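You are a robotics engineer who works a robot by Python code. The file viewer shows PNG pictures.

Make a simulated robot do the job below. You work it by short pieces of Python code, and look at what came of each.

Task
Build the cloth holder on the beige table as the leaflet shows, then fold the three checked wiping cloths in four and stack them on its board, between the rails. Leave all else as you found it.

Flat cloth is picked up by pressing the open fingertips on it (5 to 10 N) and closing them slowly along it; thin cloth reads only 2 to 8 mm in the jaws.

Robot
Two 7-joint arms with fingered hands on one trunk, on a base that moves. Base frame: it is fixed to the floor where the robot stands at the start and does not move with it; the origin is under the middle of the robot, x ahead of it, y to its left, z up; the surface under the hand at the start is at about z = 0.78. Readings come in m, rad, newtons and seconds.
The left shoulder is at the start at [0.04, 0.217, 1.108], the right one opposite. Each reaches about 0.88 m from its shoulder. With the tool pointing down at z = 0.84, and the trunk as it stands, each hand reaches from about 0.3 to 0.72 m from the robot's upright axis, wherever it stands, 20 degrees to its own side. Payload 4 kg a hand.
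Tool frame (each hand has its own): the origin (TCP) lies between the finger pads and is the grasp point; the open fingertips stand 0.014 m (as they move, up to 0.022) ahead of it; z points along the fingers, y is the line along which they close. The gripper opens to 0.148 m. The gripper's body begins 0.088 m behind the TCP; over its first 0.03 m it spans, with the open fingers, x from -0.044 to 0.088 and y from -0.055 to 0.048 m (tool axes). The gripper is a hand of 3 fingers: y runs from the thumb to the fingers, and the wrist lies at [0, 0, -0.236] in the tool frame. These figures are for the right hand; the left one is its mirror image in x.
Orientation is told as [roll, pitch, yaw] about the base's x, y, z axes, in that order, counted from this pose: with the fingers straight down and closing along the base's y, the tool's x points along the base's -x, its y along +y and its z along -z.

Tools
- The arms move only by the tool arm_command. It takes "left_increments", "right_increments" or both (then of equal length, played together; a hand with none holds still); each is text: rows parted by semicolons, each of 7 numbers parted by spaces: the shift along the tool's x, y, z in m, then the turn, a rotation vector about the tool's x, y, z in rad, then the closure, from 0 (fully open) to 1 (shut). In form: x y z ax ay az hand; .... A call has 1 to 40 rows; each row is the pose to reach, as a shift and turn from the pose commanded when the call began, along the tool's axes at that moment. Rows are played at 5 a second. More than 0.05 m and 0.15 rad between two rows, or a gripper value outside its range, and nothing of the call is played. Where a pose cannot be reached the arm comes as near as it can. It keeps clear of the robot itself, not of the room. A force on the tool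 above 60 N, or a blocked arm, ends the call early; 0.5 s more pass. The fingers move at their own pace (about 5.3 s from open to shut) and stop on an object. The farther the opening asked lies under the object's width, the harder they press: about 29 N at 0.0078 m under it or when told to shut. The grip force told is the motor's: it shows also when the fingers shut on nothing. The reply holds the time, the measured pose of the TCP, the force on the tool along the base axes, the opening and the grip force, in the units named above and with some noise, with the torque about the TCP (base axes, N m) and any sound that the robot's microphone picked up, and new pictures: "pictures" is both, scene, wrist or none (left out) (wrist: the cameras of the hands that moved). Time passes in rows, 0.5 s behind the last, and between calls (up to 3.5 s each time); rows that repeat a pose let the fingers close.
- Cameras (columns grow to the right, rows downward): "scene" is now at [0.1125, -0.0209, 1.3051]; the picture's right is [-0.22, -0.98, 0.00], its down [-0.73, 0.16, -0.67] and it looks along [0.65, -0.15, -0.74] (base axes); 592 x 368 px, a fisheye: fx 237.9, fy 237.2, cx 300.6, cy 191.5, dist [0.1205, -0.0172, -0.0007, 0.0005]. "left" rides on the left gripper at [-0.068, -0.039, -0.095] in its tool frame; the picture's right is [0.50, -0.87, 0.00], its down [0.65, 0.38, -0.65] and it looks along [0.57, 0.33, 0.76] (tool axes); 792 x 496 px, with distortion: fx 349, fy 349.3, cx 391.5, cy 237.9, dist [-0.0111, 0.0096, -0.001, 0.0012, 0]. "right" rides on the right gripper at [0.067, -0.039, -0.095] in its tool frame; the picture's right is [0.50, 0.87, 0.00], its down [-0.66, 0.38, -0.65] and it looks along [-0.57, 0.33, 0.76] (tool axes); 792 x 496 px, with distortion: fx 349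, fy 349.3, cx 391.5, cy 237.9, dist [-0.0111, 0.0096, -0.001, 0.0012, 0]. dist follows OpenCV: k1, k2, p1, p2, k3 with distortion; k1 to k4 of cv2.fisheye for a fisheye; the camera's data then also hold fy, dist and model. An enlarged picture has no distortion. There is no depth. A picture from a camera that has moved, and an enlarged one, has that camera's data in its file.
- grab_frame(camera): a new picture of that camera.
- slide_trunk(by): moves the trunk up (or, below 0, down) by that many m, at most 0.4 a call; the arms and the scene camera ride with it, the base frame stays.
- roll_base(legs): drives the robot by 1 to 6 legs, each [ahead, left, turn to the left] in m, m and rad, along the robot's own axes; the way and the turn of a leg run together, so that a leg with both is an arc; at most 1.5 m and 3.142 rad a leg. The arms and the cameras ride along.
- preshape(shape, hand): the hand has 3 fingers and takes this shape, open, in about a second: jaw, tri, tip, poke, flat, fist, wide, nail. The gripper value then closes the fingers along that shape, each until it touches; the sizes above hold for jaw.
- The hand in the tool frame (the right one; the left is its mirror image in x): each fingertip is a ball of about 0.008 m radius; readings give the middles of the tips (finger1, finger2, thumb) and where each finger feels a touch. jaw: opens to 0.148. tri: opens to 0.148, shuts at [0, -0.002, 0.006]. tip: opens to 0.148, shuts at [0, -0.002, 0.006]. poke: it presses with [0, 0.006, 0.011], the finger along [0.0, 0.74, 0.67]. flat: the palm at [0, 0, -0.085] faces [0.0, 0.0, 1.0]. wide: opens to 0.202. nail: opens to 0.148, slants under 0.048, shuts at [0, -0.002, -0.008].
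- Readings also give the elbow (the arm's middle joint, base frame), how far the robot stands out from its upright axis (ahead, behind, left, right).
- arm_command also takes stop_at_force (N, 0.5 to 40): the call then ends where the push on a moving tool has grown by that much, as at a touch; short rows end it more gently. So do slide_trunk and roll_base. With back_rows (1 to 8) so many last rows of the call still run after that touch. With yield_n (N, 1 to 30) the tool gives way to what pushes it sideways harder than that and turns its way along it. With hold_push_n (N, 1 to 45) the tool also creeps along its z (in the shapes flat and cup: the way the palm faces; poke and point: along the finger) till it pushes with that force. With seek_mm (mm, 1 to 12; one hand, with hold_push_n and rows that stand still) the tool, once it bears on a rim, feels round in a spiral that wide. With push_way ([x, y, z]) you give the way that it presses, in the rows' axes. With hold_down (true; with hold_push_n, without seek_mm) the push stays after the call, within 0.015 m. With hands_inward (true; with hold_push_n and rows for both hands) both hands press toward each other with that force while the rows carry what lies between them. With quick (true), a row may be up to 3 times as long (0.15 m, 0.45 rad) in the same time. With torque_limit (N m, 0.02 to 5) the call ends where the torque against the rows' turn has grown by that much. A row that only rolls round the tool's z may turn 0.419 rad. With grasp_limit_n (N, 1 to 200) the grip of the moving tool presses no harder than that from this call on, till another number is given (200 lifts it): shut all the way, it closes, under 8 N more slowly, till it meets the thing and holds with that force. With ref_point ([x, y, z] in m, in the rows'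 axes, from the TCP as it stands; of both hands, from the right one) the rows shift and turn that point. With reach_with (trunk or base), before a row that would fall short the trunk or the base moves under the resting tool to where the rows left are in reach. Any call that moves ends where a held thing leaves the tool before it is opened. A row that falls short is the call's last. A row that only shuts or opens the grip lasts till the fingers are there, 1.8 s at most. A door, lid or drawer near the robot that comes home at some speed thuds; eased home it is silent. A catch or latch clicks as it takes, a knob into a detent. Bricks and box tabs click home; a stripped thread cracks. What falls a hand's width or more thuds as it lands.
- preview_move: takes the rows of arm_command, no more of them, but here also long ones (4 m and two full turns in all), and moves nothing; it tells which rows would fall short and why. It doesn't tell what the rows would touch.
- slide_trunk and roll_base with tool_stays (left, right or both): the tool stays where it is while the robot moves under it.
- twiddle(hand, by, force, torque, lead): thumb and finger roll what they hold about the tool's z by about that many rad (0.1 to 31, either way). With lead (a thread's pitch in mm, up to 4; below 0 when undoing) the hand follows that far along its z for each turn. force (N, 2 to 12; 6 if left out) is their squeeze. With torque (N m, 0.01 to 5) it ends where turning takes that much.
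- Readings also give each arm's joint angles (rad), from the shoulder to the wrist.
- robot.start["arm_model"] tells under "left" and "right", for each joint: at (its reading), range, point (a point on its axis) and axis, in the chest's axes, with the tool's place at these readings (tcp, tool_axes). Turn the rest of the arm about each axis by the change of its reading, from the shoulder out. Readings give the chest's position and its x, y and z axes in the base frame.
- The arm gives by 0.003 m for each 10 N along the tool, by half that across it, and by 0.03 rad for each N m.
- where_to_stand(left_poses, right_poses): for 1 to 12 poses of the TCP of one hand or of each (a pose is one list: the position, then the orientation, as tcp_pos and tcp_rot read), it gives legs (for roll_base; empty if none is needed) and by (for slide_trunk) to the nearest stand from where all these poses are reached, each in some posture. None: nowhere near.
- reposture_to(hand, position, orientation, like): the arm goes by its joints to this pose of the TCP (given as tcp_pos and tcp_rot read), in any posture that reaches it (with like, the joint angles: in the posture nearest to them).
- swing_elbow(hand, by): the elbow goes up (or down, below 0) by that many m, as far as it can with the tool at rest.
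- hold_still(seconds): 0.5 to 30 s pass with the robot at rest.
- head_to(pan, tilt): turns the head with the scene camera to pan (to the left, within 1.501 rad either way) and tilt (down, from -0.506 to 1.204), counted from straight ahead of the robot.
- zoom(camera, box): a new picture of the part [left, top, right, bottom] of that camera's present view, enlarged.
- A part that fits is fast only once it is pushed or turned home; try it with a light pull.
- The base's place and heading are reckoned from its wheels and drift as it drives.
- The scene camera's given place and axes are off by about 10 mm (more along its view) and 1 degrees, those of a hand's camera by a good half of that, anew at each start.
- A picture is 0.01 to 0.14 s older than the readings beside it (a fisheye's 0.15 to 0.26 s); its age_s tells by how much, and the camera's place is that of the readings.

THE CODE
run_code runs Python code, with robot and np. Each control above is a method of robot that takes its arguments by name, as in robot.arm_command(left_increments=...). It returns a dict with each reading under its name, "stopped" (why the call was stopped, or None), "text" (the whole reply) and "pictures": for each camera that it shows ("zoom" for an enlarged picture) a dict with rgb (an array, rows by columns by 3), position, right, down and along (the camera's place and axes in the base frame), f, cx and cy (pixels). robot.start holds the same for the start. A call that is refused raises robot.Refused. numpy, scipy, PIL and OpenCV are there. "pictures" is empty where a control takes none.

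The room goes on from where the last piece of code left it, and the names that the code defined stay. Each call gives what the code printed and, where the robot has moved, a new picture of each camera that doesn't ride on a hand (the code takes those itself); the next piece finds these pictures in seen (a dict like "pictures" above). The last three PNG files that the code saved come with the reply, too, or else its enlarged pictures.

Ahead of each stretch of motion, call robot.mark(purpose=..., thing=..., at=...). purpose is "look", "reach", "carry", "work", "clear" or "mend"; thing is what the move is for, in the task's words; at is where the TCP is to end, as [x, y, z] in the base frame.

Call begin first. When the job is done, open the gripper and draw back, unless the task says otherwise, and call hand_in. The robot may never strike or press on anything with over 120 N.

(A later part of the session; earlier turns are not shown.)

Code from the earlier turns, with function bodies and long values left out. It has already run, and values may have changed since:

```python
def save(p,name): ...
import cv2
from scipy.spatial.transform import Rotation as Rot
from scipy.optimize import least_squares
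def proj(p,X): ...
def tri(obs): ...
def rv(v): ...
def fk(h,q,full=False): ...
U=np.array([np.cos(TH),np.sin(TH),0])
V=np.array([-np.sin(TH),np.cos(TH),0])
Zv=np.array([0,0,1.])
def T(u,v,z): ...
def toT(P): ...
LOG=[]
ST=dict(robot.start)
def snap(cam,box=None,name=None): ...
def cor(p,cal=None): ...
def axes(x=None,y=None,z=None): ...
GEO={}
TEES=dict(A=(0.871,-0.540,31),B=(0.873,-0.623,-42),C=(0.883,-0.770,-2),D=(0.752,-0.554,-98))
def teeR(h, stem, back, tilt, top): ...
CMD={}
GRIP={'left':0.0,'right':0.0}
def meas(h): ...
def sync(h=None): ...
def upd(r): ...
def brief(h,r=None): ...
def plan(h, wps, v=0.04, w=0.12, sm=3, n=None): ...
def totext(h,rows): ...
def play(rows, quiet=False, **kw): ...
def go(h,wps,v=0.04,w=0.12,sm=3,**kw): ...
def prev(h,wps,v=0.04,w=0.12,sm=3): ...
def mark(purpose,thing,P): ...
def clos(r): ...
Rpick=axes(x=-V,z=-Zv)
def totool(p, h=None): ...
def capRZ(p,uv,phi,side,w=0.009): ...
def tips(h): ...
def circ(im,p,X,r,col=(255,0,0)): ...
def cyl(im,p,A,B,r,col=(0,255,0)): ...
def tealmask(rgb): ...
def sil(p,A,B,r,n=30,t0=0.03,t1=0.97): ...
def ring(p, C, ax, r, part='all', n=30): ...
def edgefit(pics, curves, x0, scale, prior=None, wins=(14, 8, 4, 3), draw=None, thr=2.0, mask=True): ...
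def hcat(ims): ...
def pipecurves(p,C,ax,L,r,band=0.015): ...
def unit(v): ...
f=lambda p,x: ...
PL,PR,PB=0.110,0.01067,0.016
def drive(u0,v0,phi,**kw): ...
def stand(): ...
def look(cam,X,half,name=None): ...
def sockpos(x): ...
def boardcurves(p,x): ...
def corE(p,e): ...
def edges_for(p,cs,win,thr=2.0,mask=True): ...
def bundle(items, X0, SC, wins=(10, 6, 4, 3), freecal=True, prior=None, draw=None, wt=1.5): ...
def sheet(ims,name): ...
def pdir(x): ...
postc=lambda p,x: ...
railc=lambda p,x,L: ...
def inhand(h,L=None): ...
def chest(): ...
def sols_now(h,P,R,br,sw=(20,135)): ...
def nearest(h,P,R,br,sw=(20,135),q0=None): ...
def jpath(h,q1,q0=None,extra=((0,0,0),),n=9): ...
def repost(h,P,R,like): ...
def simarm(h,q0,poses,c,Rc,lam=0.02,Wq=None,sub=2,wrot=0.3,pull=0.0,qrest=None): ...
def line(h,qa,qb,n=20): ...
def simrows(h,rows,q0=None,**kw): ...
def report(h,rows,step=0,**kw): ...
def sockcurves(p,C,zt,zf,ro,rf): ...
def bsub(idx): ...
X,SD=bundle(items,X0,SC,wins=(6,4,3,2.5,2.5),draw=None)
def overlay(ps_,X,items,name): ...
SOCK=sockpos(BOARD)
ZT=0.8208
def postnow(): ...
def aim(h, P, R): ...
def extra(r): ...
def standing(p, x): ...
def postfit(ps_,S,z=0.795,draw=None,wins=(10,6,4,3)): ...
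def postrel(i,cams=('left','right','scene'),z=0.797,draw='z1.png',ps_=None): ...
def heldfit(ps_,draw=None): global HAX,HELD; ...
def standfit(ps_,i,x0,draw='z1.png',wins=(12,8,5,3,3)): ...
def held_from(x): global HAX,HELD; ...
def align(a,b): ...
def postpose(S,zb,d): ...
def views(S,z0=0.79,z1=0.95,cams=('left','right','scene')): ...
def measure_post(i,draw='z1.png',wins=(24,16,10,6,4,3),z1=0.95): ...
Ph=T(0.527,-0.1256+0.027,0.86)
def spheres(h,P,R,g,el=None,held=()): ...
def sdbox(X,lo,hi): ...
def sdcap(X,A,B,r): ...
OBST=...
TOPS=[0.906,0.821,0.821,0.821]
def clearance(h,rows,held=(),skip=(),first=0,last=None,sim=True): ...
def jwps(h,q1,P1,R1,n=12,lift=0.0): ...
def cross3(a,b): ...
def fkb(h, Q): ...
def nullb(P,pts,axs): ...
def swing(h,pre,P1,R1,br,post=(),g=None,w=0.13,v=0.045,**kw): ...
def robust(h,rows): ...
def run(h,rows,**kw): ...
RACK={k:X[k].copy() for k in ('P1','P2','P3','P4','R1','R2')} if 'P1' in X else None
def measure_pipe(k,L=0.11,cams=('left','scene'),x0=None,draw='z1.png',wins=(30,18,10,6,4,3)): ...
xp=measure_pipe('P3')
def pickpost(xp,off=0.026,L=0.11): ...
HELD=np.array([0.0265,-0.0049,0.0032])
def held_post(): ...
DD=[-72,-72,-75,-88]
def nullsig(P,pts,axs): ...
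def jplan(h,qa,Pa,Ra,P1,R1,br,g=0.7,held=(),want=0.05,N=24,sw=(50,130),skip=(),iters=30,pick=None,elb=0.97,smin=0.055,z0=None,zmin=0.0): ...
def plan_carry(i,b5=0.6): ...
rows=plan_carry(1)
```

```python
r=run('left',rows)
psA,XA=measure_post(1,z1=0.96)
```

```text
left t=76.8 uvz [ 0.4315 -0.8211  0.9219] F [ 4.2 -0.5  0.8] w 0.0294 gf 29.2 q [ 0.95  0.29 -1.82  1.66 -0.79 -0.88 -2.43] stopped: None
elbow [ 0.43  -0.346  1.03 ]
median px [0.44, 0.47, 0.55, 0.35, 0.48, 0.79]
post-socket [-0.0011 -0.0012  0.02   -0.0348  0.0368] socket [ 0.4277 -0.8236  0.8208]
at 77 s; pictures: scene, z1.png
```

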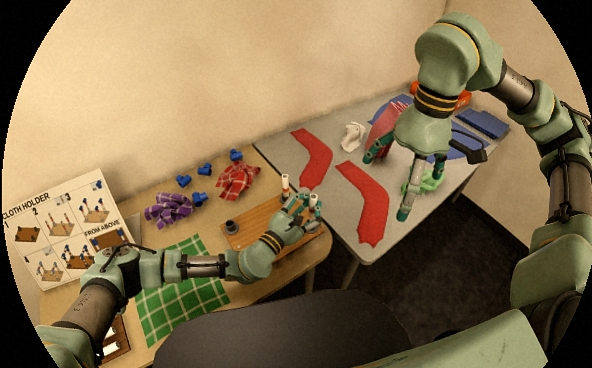

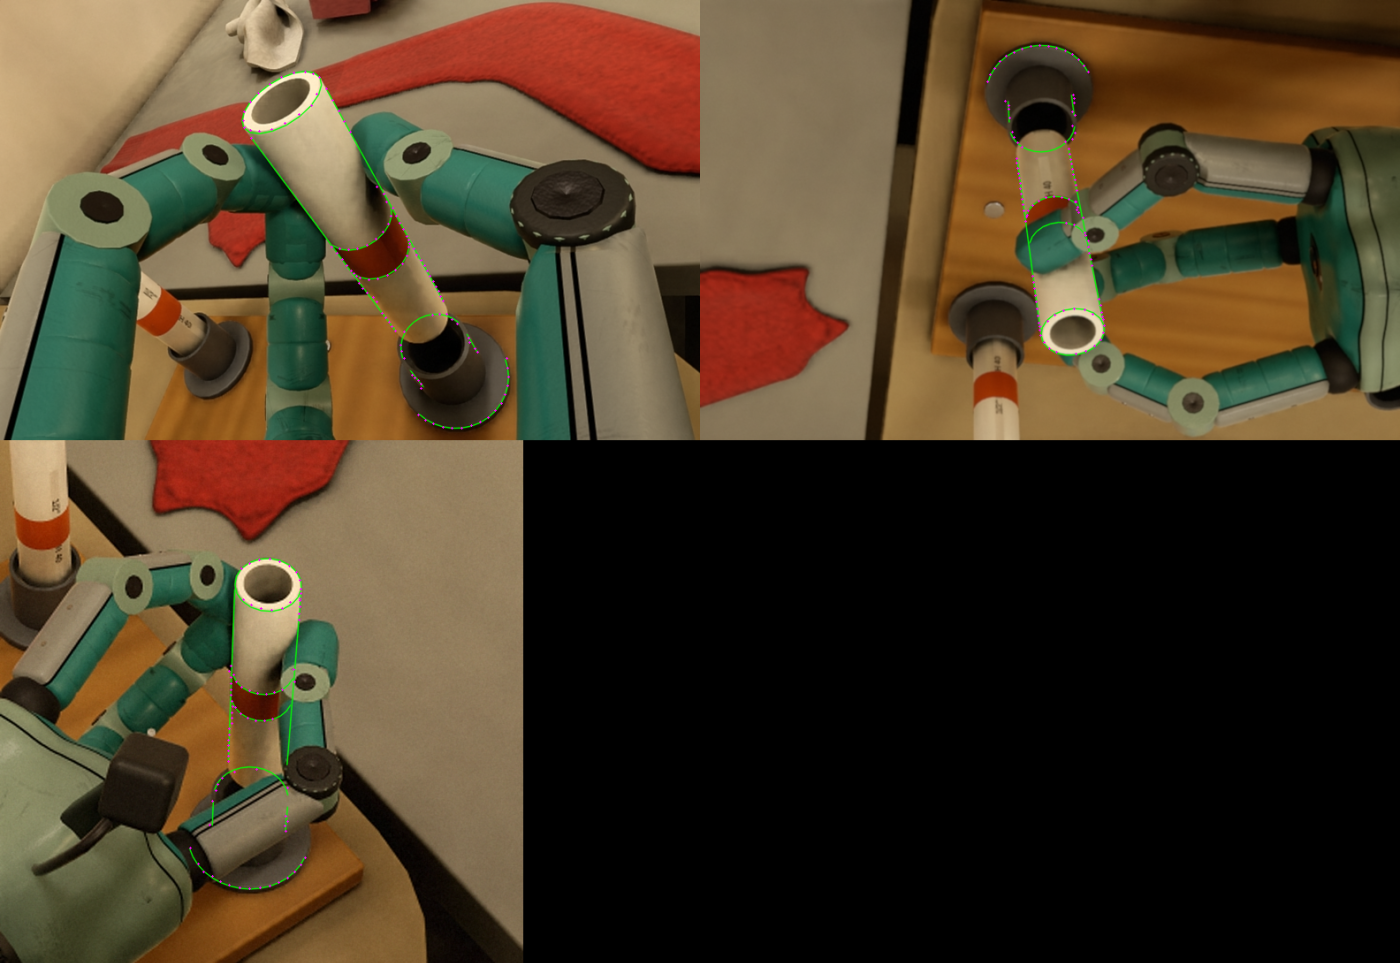

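```python
def seat(i,X):
    held_from(X['p']); SOCK[i]=T(*X['s'][:2],0)
    P1,R=aim('left',*postpose(SOCK[i],ZT+0.005,DD[i])); P2=P1-(ZT+0.005-0.797)*Zv
    r=go('left',[(P1,R,None,0.005,3),(P2,R,None,0.005),(P2-0.010*Zv,R,None,0.003)],sm=1,stop_at_force=12); b,ax=postnow(); print('bottom',toT(b)-toT(SOCK[i]),toT(ax)); extra(r)
    if b[2]>0.799: raise RuntimeError('not deep')
    Pn=np.r_[CMD['left'][0][:2],meas('left')[0][2]+0.001]; CMDR=CMD['left'][1]
    mark('clear','orange post',Pn-0.05*R[:,2]+0.06*Zv)
    play({'left':[(Pn,CMDR,clos(0.034))]*2}); TOPS[i]=0.906
    ps_=views(SOCK[i],z1=0.92); return standfit(ps_,i,np.r_[toT(SOCK[i])[:2],0.796,0,0])
XS=seat(1,XA)
def plan_fetch(k,b5=0.3):
    P,R=CMD['left']; pre=[(P-0.045*R[:,2]+0.01*Zv,R,None,0.025),(P-0.07*R[:,2]+0.09*Zv,R,None)]
    Ph=RACK[k][:3]+T(0.0038-0.0045,-0.0056+0.026,0); Ph[2]=0.855; z0=np.zeros(21); z0[4]=b5
    rows=swing('left',pre,Ph+0.05*Zv,Rpick,1,post=[(Ph,Rpick,None,0.03)],g=clos(0.033),z0=z0,zmin=0.89); print(clearance('left',rows,first=4)); robust('left',rows); mark('reach','orange post',np.r_[Ph[:2],0.803]); return rows
rows=plan_fetch('P4')
```

```text
held [ 0.0262 -0.0068 -0.0003] [1.     0.0309 0.0515]
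left t=80.4 uvz [ 0.4359 -0.824   0.8763] F [3.1 0.2 4.4] w 0.0294 gf 29.2 q [ 0.9   0.26 -1.83  1.52 -0.9  -0.82 -2.33] stopped: stopped in row 14 (left hand): the force on the tool changed by as much as was asked; the commanded pose now lies on the row's line, as far along as the tool got
bottom [ 0.0003 -0.0017  0.7954] [-0.0029 -0.0056 -1.    ]
{'stops so far': 1}
left t=82.3 uvz [ 0.436  -0.8213  0.8762] F [ 3.6 -0.3  0.7] w 0.0521 gf 0.1 q [ 0.9   0.26 -1.83  1.53 -0.9  -0.82 -2.33] stopped: None
median px [0.46, 0.37, 0.54, 0.68, 0.41, 1.38]
post-socket [ 0.0001 -0.0004 -0.0254  0.0018 -0.0001] socket [ 0.4277 -0.8234  0.8212]
jplan cost 1.9 end err 0.0056 0.000 clear 0.050 sig 0.054 [ 1.35  1.67 -1.73  1.94 -2.1   1.44  0.27]
{'n': 37, 'q': array([ 1.29,  1.63, -1.83,  1.89, -2.08,  1.24,  0.35]), 'margin': 0.43, 'j': 7, 'err': 0.0017, 'elbz': 1.014, 'elb': array([0.28, 0.03, 1.23]), 'dq': 0.15, 'tcpz': 0.855}
{'rack': (0.029, 36, 'tip'), 'post1': (0.043, 4, 'tip')}
   0.12 0.02 [ 1.14  1.63 -1.69  1.89 -2.08  1.22  0.36] 0.44 4 0.0017 1.025 0.14
   -0.12 0.02 [ 1.42  1.63 -1.96  1.89 -2.09  1.25  0.35] 0.37 7 0.0017 1.004 0.17
   0 0.005 [ 1.29  1.63 -1.83  1.89 -2.08  1.24  0.35] 0.43 7 0.0002 1.014 0.15
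   0 0.05 [ 1.28  1.63 -1.82  1.89 -2.08  1.23  0.35] 0.43 7 0.0007 1.014 0.16
at 82 s; pictures: scene, z1.png
```

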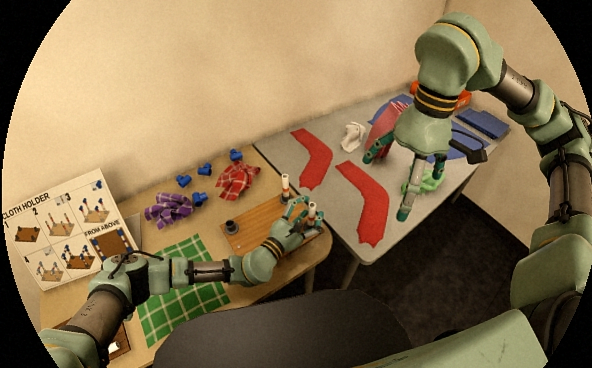

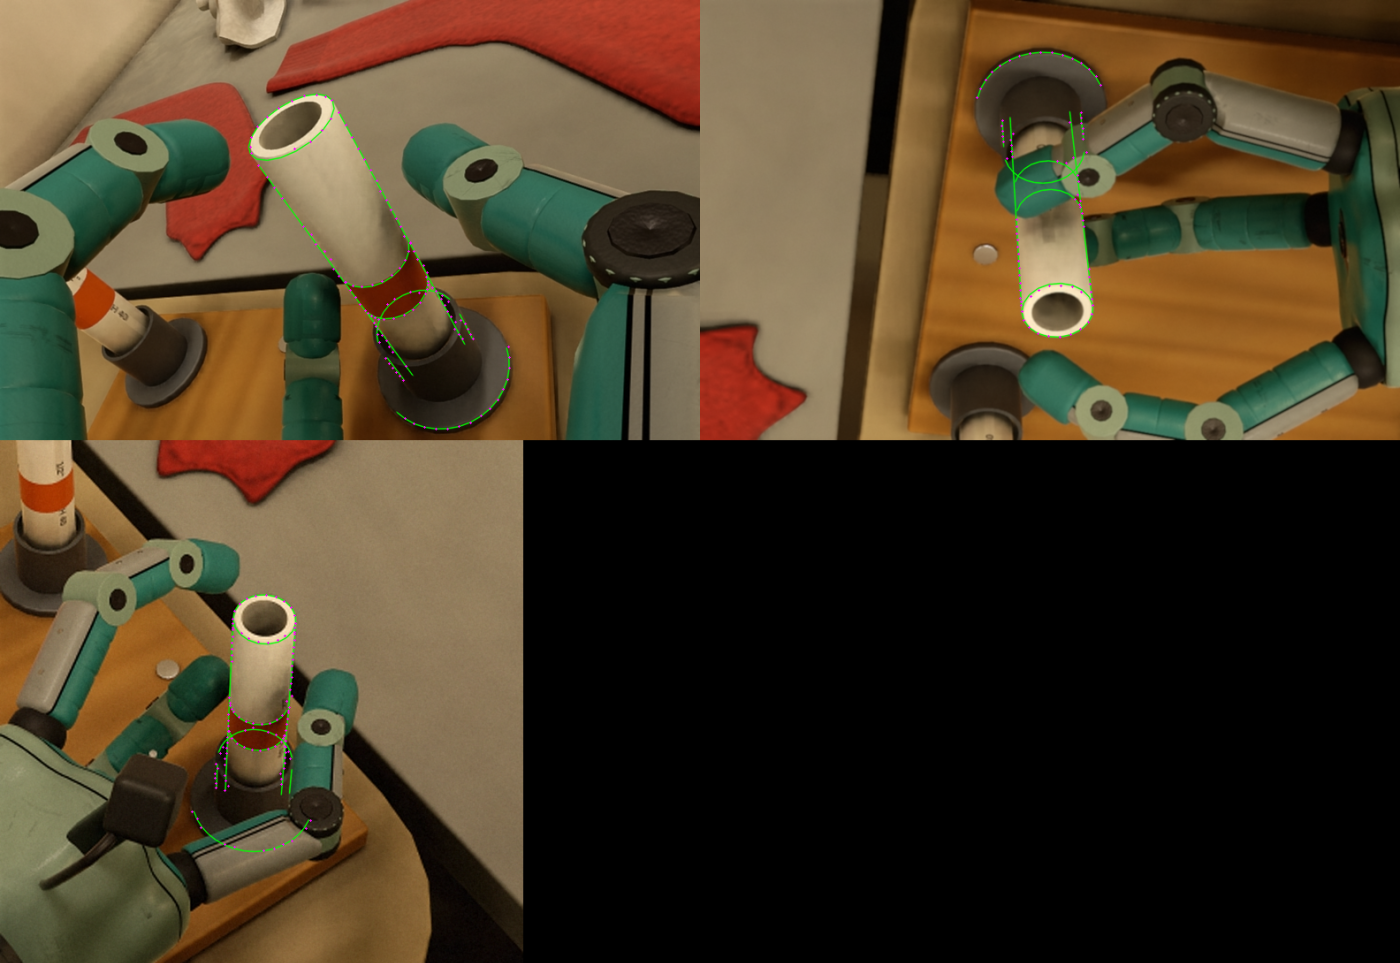

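```python
r=run('left',rows)
xp=measure_pipe('P4',x0=RACK['P4']+np.r_[T(0.0038,-0.0056,-0.0014),0.006,0])
```

```text
off by left 0.0036 0.006
left t=90.9 uvz [ 0.4862 -0.1037  0.8577] F [0.2 1.1 0.1] w 0.0508 gf 0.1 q [ 1.3   1.63 -1.83  1.9  -2.1   1.25  0.36] stopped: None
elbow [0.279 0.028 1.234]
median px [0.73, 0.44]
P4 [ 0.4925 -0.1312  0.7994] [-0.0014 -0.0001] [0.0005 0.0005 0.0005 0.0018 0.0021] shift [ 0.0055 -0.0048 -0.0014]
at 91 s; pictures: scene, z1.png
```

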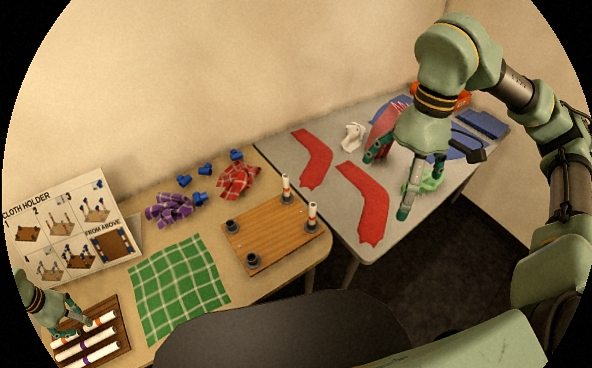

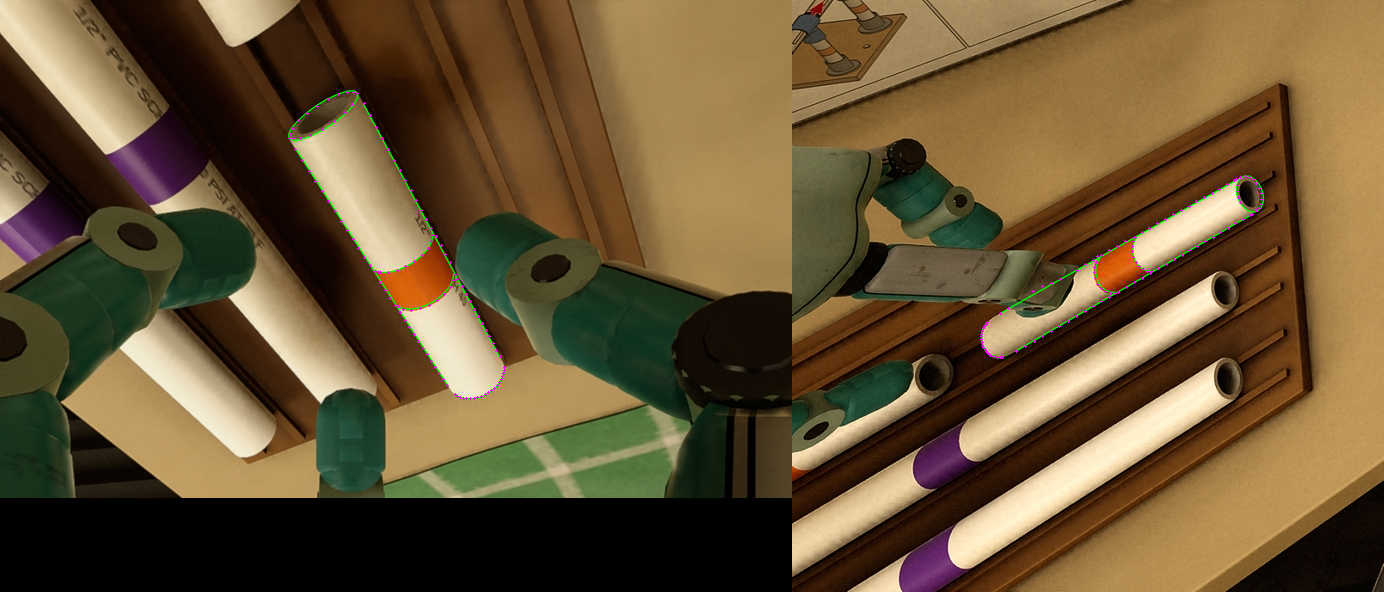

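```python
def aim(h,P,R):
    Pm,Rm=meas(h); return P+np.clip(CMD[h][0]-Pm,-0.006,0.006),R
sync('left')
Pg,R=pickpost(xp)
HELD=np.array([0.0263,-0.006,0.001]); HAX=np.array([1.,0.02,0.025])
rows=plan_carry(2)
def sound(h,rows,br,elb=0.95):
    q0=np.array(ST[h+'_joint angles']); P,R,pts,axs=fkb(h,q0[None]); n=nullb(P,pts,axs)[0]
    rp=[report(h,rows,q0=q0+k*n,lam=lam,sub=sub) for k,lam,sub in ((0.12,0.02,2),(-0.12,0.02,2),(0,0.005,3),(0,0.05,3))]
    return all(r['margin']>0.1 and r['elbz']>elb and np.sign(r['q'][5])==br for r in rp)
if sound('left',rows,-1):
    r=run('left',rows); psA,XA=measure_post(2,z1=0.96)
```

```text
left t=93.6 uvz [ 0.4875 -0.1047  0.8033] F [-0.7  1.1  2. ] w 0.0505 gf 0.1 q [ 1.2   1.53 -1.9   1.8  -2.07  1.04  0.46] stopped: None
left t=96.6 uvz [ 0.4868 -0.1049  0.8029] F [-0.3  0.7  0. ] w 0.0257 gf 28.8 q [ 1.2   1.53 -1.9   1.8  -2.07  1.04  0.46] stopped: None
[[0.0015, 0.0071, 0.0025], [0.0112, 0.0054, 0.0002], [0.0, -0.024, 0.0045]] [[0.0031, 0.0042, 0.0019], None, [0.001, -0.0192, 0.0045]]
jplan cost 1.5 end err 0.0032 0.007 clear 0.046 sig 0.053 [ 0.81  0.85 -1.38  1.69 -2.2  -0.34 -1.3 ]
{'n': 44, 'q': array([ 0.74,  0.81, -1.35,  1.6 , -2.29, -0.41, -1.24]), 'margin': 0.26, 'j': 5, 'err': 0.0014, 'elbz': 1.046, 'elb': array([ 0.4 , -0.15,  1.05]), 'dq': 0.13, 'tcpz': 0.804}
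{'post2': (0.008, 43, 'post'), 'board': (0.045, 43, 'post'), 'table': (0.058, 43, 'post')}
   0.12 0.02 [ 0.71  0.8  -1.3   1.6  -2.38 -0.38 -1.18] 0.18 5 0.0014 1.04 0.13
   -0.12 0.02 [ 0.78  0.81 -1.42  1.6  -2.19 -0.43 -1.3 ] 0.33 5 0.0014 1.053 0.14
   0 0.005 [ 0.74  0.81 -1.35  1.6  -2.29 -0.41 -1.24] 0.26 5 0.0002 1.046 0.13
   0 0.05 [ 0.74  0.81 -1.35  1.6  -2.29 -0.41 -1.24] 0.26 5 0.0003 1.046 0.13
left hand would fall short: row 16, 20, 21, 22, 23 (row 16: joint 5 at its end (1 is at the shoulder); short by 0.031 m and 5.498 rad; another posture of the arm reaches the last pose; with reach_with the robot looks for a place from which the rows are in reach)
left fingertips at the last pose, as now bent (base frame): [[0.702, -0.468, 0.921], [0.698, -0.466, 0.911], [0.675, -0.484, 0.923]]
Traceback (most recent call last):
  File "code61", line 13, in <module>
    r=run('left',rows); psA,XA=measure_post(2,z1=0.96)
  File "code55", line 4, in run
    if 'every row' not in t: print(t); raise RuntimeError('not in reach')
                                       ^^^^^^^^^^^^^^^^^^^^^^^^^^^^^^^^^^
RuntimeError: not in reach
at 97 s; pictures: scene
```

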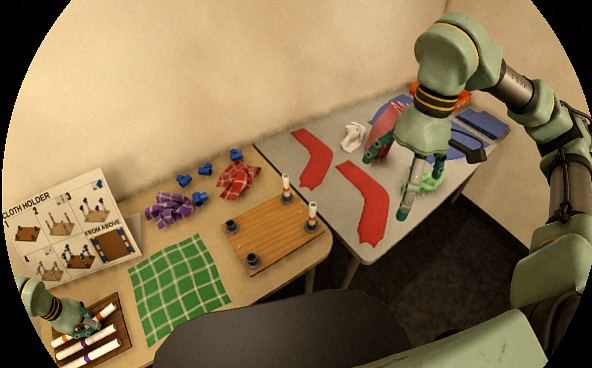

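```python
xq=measure_pipe('P4',x0=xp,wins=(30,18,10,6,4,3))
X_,SD_=bundle([(p,['p'],postc) for p in LOG[-2:]],{'p':xq},{'p':[1e-3]*3+[0.01]*2},freecal=False,draw='z1.png',wins=(20,12,8,4,3)); xq=X_['p']
P,R=meas('left'); print(toT(xq[:3]),xq[3:],'in tool',R.T@(xq[:3]-P),R.T@-pdir(xq))
```

```text
median px [0.76, 1.63]
P4 [ 0.4918 -0.132   0.7981] [-0.0156 -0.0011] [0.0005 0.0005 0.0005 0.0027 0.0025] shift [ 0.0048 -0.0056 -0.0026]
median px [1.08, 1.21]
[ 0.492  -0.1333  0.796 ] [-0.0493 -0.034 ] in tool [ 0.0284 -0.0052  0.0067] [ 0.9981 -0.0472 -0.0389]
at 97 s; pictures: z1.png
```

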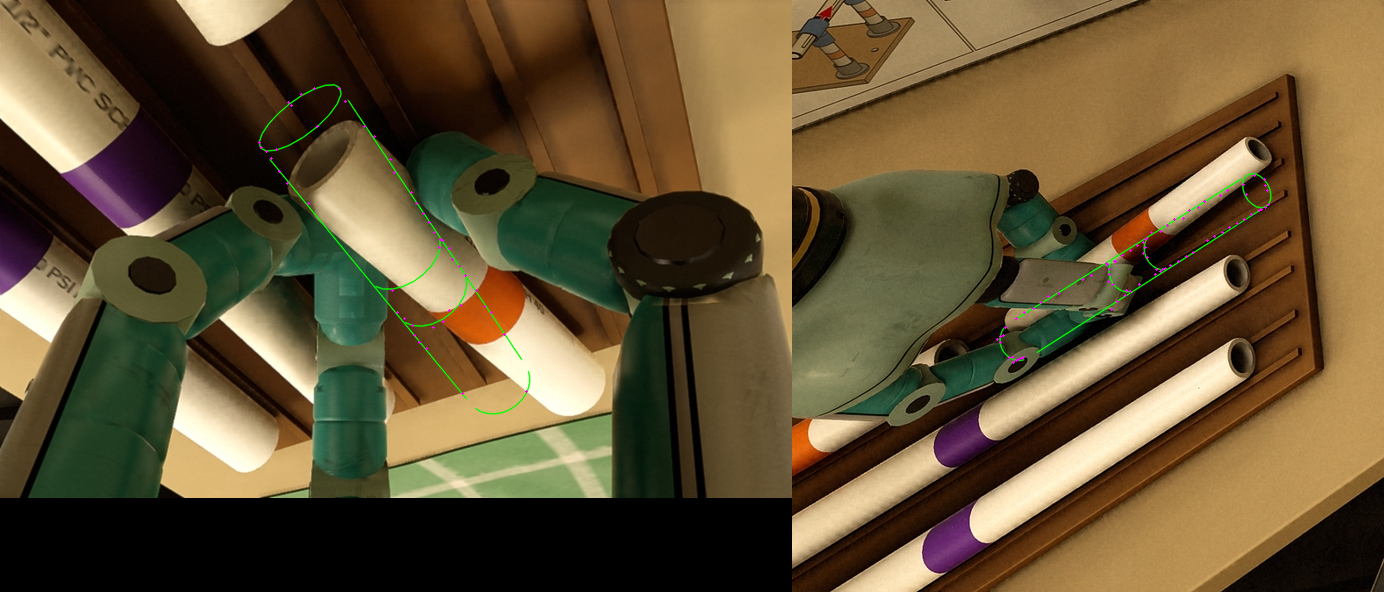

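```python
pl_,ps_2=LOG[-2:]
e_,_=tri([(cor(pl_),(570,382)),(cor(ps_2),(464,154))]); m_,_=tri([(cor(pl_),(484,306)),(cor(ps_2),(341,232))]); d_=toT(unit(m_-e_)); print(toT(e_),toT(m_),d_)
X_,SD_=bundle([(p,['p'],postc) for p in (pl_,ps_2)],{'p':np.r_[m_,d_[0]/d_[1],d_[2]/d_[1]]},{'p':[1e-3]*3+[0.01]*2},freecal=False,draw='z1.png',wins=(20,12,8,4,3)); xq=X_['p']
P,R=meas('left'); HELD=R.T@(xq[:3]-P); HAX=R.T@-pdir(xq); HAX/=HAX[0]; print(toT(xq[:3]),xq[3:],'in tool',HELD,HAX)
```

```text
[ 0.5149 -0.1912  0.8026] [ 0.5053 -0.1374  0.8094] [-0.1744  0.9768  0.1243]
median px [0.57, 1.14]
[ 0.5065 -0.1414  0.8068] [-0.1716  0.1006] in tool [ 0.0365 -0.0196 -0.004 ] [ 1.     -0.1692  0.0958]
at 97 s; pictures: z1.png
```

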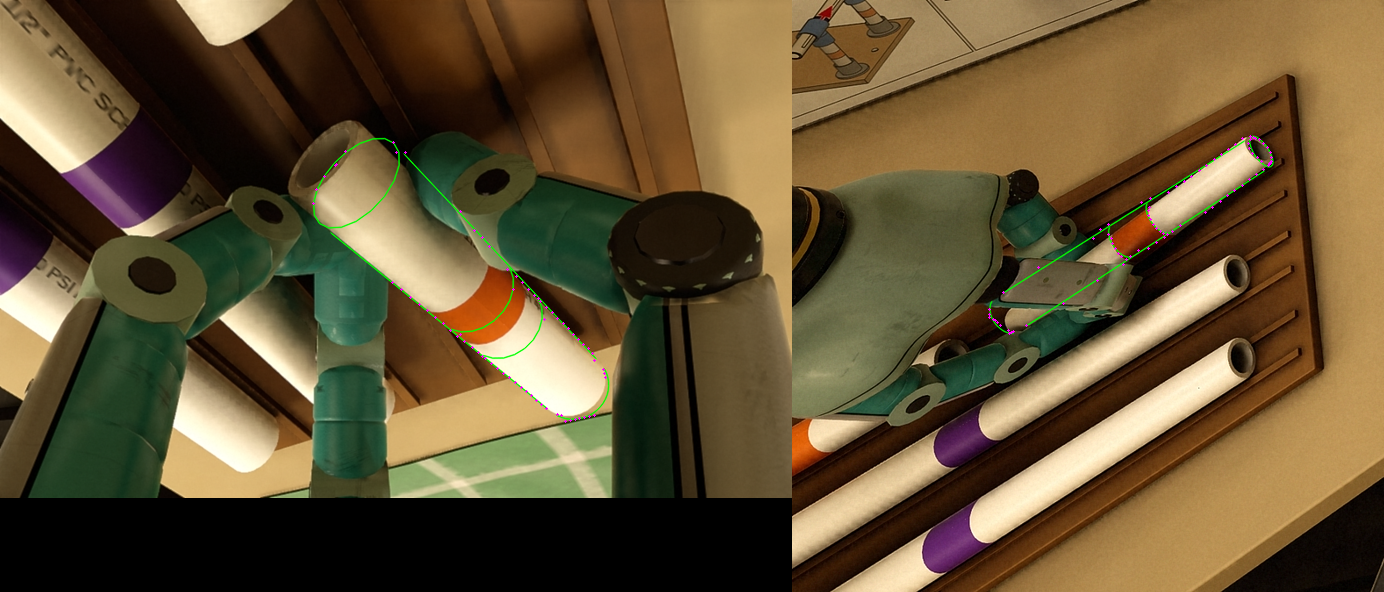

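```python
def ends_init(obs,x0,L,geom):
    f=lambda x:np.concatenate([proj(cor(p),geom(x)[k])[0]-uv for p,k,uv in obs])
    s=least_squares(f,x0,x_scale=[1e-3]*3+[0.01]*2); print('init res',np.round(s.fun,1)); return s.x
x0=ends_init([(pl_,0,(325,160)),(pl_,1,(570,382)),(ps_2,1,(464,154))],xp,PL,lambda x:(x[:3]+pdir(x)*PL/2,x[:3]-pdir(x)*PL/2))
X_,SD_=bundle([(p,['p'],postc) for p in (pl_,ps_2)],{'p':x0},{'p':[1e-3]*3+[0.01]*2},freecal=False,draw='z1.png',wins=(12,8,4,3)); xq=X_['p']
P,R=meas('left'); HELD=R.T@(xq[:3]-P); HAX=R.T@-pdir(xq); HAX/=HAX[0]; print(toT(xq[:3]),xq[3:],'in tool',HELD,HAX)
```

```text
init res [-0.  -0.  -1.5 -0.2 -0.8 -3. ]
median px [0.81, 0.47]
[ 0.5036 -0.139   0.8024] [-0.2303 -0.0015] in tool [ 0.0341 -0.0168  0.0004] [ 1.     -0.2282 -0.006 ]
at 97 s; pictures: z1.png
```

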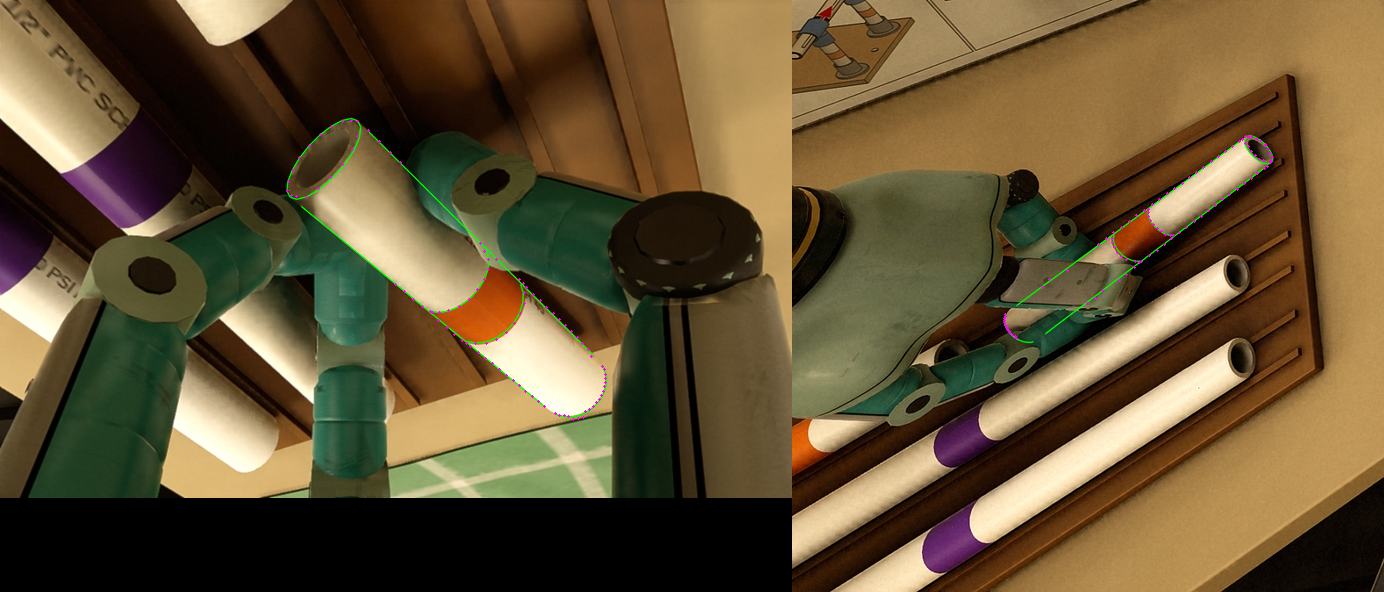

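```python
def totext(h,rows):
    P0,R0=CMD[h]; out=[]; last=np.zeros(3)
    for P,R,g in rows:
        w=Rot.from_matrix(R0.T@R).as_rotvec(); n=np.linalg.norm(w)
        if n>1e-6:
            w2=w*(1-2*np.pi/n)
            if np.linalg.norm(w2-last)<np.linalg.norm(w-last): w=w2
        last=w; out.append(' '.join('%.5f'%x for x in np.r_[R0.T@(P-P0),w,g]))
    return '; '.join(out)
P,R=CMD['left']; mark('carry','orange post',postpose(SOCK[2],0.796,DD[2])[0])
r=go('left',[(P+0.03*Zv,R,None,0.015),(P+0.06*Zv-0.008*U,R,None,0.03)],sm=2); print(ST['left_fingertips'],ST['left_touch'])
g=snap('left',[320,130,620,450]); im=g['rgb'].copy()
for c_ in inhand('left')(cor(g),np.r_[HELD,HAX[1:]]): cv2.polylines(im,[np.round(proj(cor(g),c_)*8).astype(np.int32)],False,(0,255,0),1,cv2.LINE_AA,3)
save(im,'z1.png')
def held_post(): return [(HELD+unit(HAX)*t,0.011,'post') for t in (-0.045,0.0,0.025,0.047)]
def plan_carry(i,b5=0.6,up=0.03,sw=(95,125)):
    P,R=CMD['left']; P1,R1=postpose(SOCK[i],ZT+0.06,DD[i]); P2,_=postpose(SOCK[i],ZT+0.02,DD[i]); z0=np.zeros(21); z0[4]=b5
    pre=[(P+up*Zv-0.007*U,R,None)] if up<0.05 else [(P+0.03*Zv,R,None,0.02),(P+0.09*Zv-0.015*U,R,None)]
    rows=swing('left',pre,P1,R1,-1,post=[(P2,R1,None,0.02)],held=held_post(),want=0.048,sw=sw,z0=z0,zmin=0.89)
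    print(clearance('left',rows,held_post(),first=5),'turn',max(Rot.from_matrix(R.T@x[1]).magnitude() for x in rows)); robust('left',rows); mark('carry','orange post',postpose(SOCK[i],0.796,DD[i])[0]); return rows
DD[2]=-62
rows=plan_carry(2); report('left',rows,4)
```

```text
left t=98.3 uvz [ 0.4787 -0.1045  0.863 ] F [ 0.2  0.6 -0.7] w 0.0257 gf 29.5 q [ 1.26  1.65 -1.79  1.92 -2.09  1.26  0.36] stopped: None
[[0.001, 0.0061, 0.0037], [0.0112, 0.0054, 0.0002], [0.0, -0.024, 0.0045]] [[0.0039, 0.0041, 0.0037], None, [0.0004, -0.0193, 0.0034]]
jplan cost 1.9 end err 0.0043 0.000 clear 0.047 sig 0.054 [ 0.98  0.85 -1.69  1.86 -1.06 -0.7  -2.42]
{'n': 37, 'q': array([ 0.89,  0.82, -1.67,  1.76, -1.21, -0.72, -2.3 ]), 'margin': 0.52, 'j': 4, 'err': 0.002, 'elbz': 1.07, 'elb': array([ 0.42, -0.16,  1.07]), 'dq': 0.16, 'tcpz': 0.865}
{'post2': (0.008, 36, 'post'), 'board': (0.045, 36, 'post'), 'table': (0.058, 36, 'post')} turn 2.9569727540347013
   0.12 0.02 [ 0.84  0.82 -1.6   1.76 -1.24 -0.67 -2.33] 0.52 4 0.0021 1.062 0.18
   -0.12 0.02 [ 0.93  0.81 -1.74  1.76 -1.19 -0.77 -2.28] 0.52 4 0.002 1.078 0.16
   0 0.005 [ 0.88  0.82 -1.66  1.76 -1.22 -0.71 -2.31] 0.52 4 0.0002 1.069 0.16
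   0 0.05 [ 0.91  0.81 -1.7   1.76 -1.2  -0.74 -2.29] 0.52 4 0.0011 1.073 0.16
0 [ 1.27  1.65 -1.78  1.93 -2.09  1.27  0.35] tcp [ 0.478 -0.105  0.865] el [0.27 0.03 1.24]
4 [ 1.3   1.69 -1.75  1.96 -1.86  1.24 -0.03] tcp [ 0.467 -0.149  0.89 ] el [0.26 0.04 1.24]
8 [ 1.33  1.64 -1.8   1.93 -1.46  1.04 -0.53] tcp [ 0.477 -0.229  0.907] el [0.28 0.03 1.24]
12 [ 1.34  1.5  -1.81  1.93 -0.98  0.76 -1.  ] tcp [ 0.506 -0.346  0.952] el [0.32 0.01 1.22]
16 [ 1.03  1.22 -1.51  1.98 -0.39  0.27 -1.5 ] tcp [ 0.532 -0.507  0.992] el [ 0.38 -0.05  1.17]
20 [ 0.83  0.98 -1.38  1.99 -0.48 -0.22 -1.7 ] tcp [ 0.549 -0.589  0.966] el [ 0.4  -0.11  1.09]
24 [ 0.88  0.91 -1.49  1.96 -0.63 -0.46 -1.94] tcp [ 0.565 -0.603  0.955] el [ 0.42 -0.13  1.09]
28 [ 0.92  0.88 -1.58  1.92 -0.81 -0.59 -2.19] tcp [ 0.575 -0.607  0.959] el [ 0.42 -0.14  1.09]
32 [ 0.95  0.86 -1.65  1.88 -1.04 -0.68 -2.4 ] tcp [ 0.575 -0.609  0.969] el [ 0.43 -0.15  1.09]
36 [ 0.89  0.82 -1.67  1.76 -1.21 -0.72 -2.3 ] tcp [ 0.575 -0.609  0.933] el [ 0.42 -0.16  1.07]
36 [ 0.89  0.82 -1.67  1.76 -1.21 -0.72 -2.3 ] tcp [ 0.575 -0.609  0.933] el [ 0.42 -0.16  1.07]
at 98 s; pictures: scene, z1.png
```

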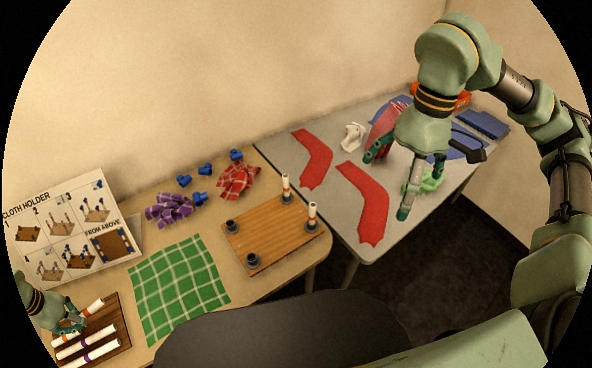

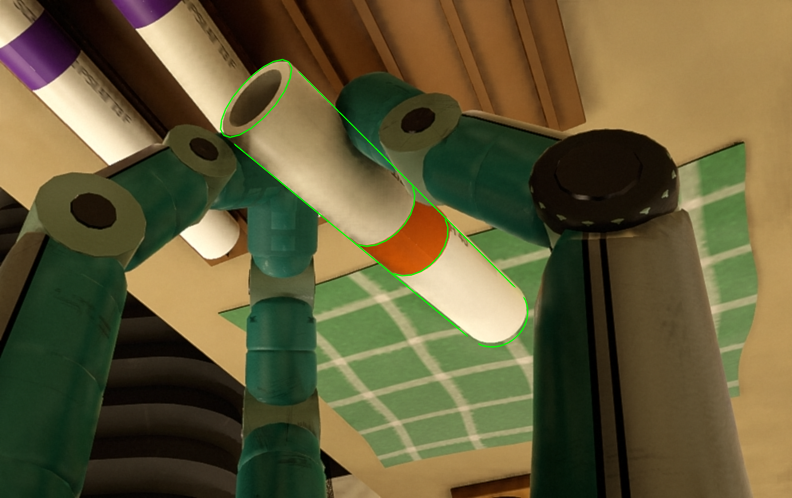

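```python
r=run('left',rows); psA,XA=measure_post(2,z1=0.96)
```

```text
left t=107.2 uvz [ 0.5734 -0.6101  0.9333] F [3.9 0.5 0.5] w 0.0257 gf 29.1 q [ 0.86  0.82 -1.62  1.77 -1.23 -0.69 -2.33] stopped: None
elbow [ 0.417 -0.157  1.066]
median px [0.7, 0.35, 0.49, 0.68, 0.83, 0.85]
post-socket [ 0.0017  0.0031  0.0207 -0.0364 -0.0514] socket [ 0.5674 -0.6135  0.821 ]
at 107 s; pictures: scene, z1.png
```

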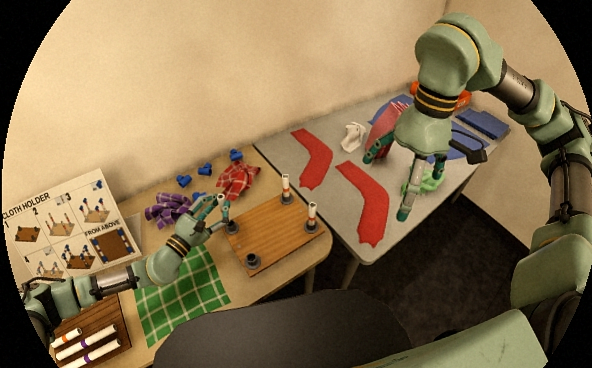

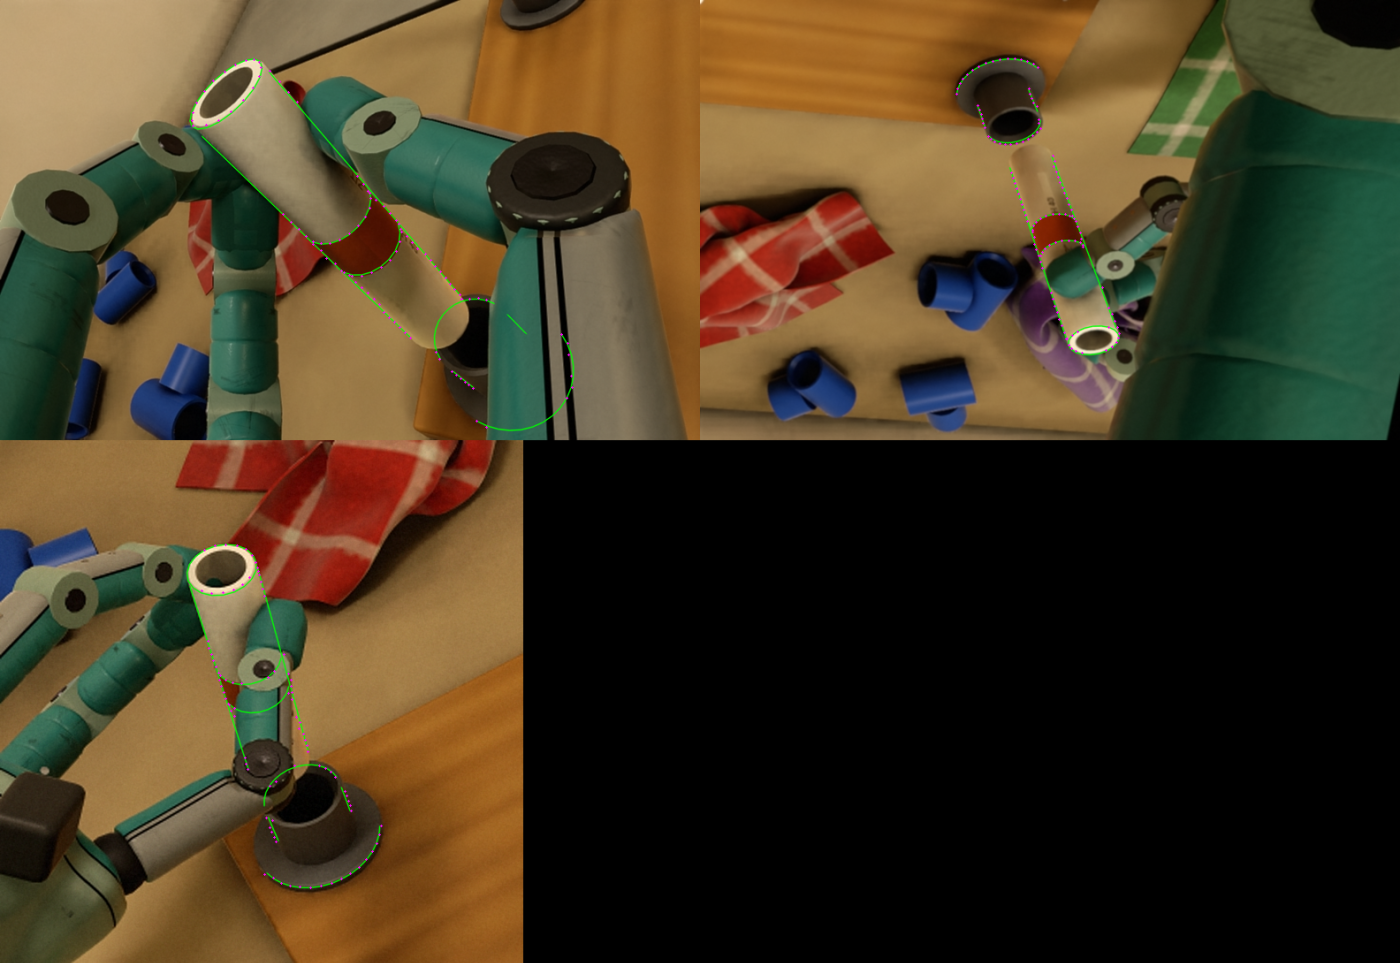

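```python
TP=[T(u+0.003,v-0.006,0.795) for u,v,a_ in TEES.values()]
tl=look('left',TP,45); tr=look('right',TP,22); tsn=look('scene',TP,12)
XS=seat(2,XA)
rows=plan_fetch('P2')
sheet([tl['rgb'],tr['rgb'],tsn['rgb']],'z2.png')
```

```text
held [ 0.0343 -0.0151 -0.0003] [ 1.     -0.1703 -0.0348]
left t=109.5 uvz [ 0.5755 -0.6094  0.9117] F [ 2.3 -1.3  3. ] w 0.0254 gf 29.0 q [ 0.81  0.78 -1.61  1.67 -1.38 -0.73 -2.11] stopped: stopped in row 9 (left hand): the force on the tool changed by as much as was asked; the commanded pose now lies on the row's line, as far along as the tool got
bottom [ 0.0002 -0.0014  0.8204] [-0.0029 -0.0055 -1.    ]
{'stops so far': 1}
Traceback (most recent call last):
  File "code67", line 4, in <module>
    XS=seat(2,XA)
  File "code59", line 6, in seat
    if b[2]>0.799: raise RuntimeError('not deep')
                   ^^^^^^^^^^^^^^^^^^^^^^^^^^^^^^
RuntimeError: not deep
at 109 s; pictures: scene, 206_zoom.png, 208_zoom.png, 210_zoom.png
```

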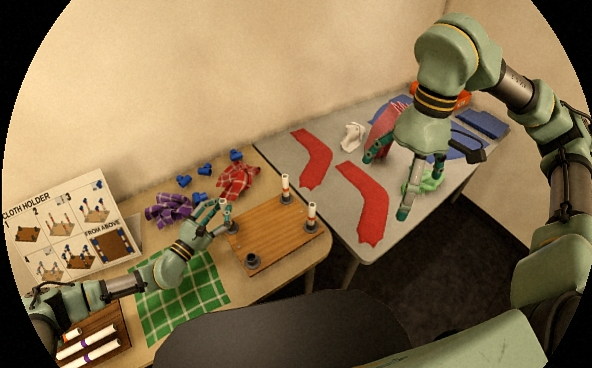

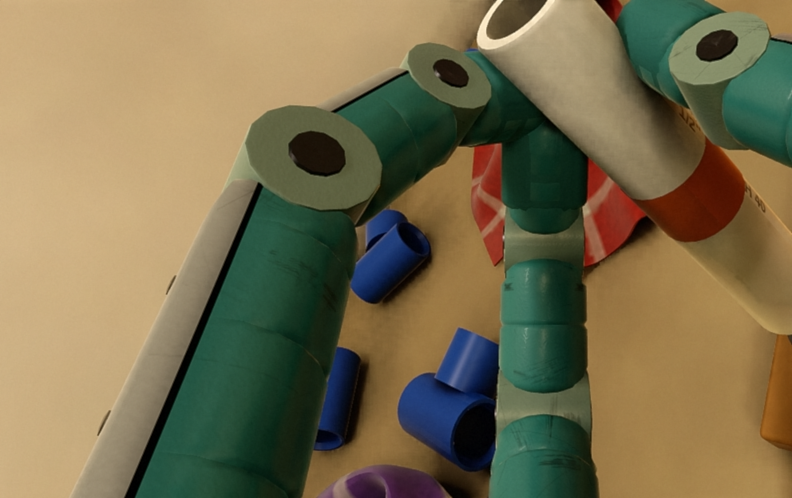

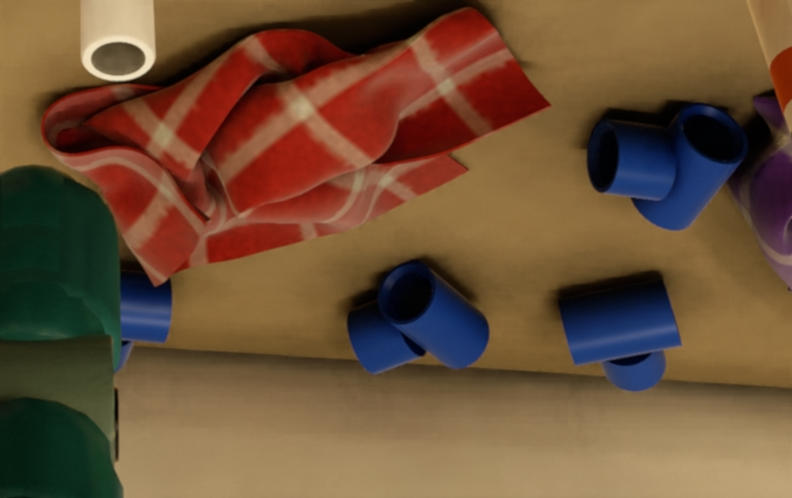

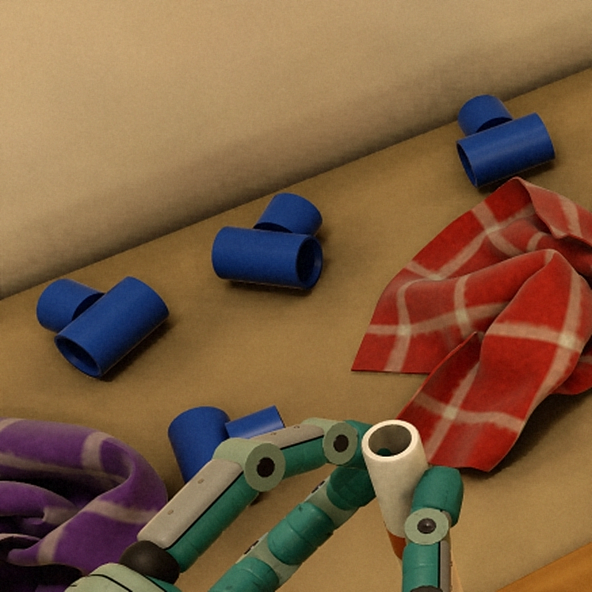

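```python
psA,XA=measure_post(2,z1=0.94); print(toT(CMD['left'][0]),toT(meas('left')[0]))
```

```text
median px [0.53, 0.64, 1.01, 0.74, 0.6, 0.64]
post-socket [ 0.0003  0.0024  0.0009 -0.0103 -0.0485] socket [ 0.5678 -0.6132  0.8208]
[ 0.5755 -0.6094  0.9117] [ 0.5755 -0.6094  0.9117]
at 109 s; pictures: z1.png
```

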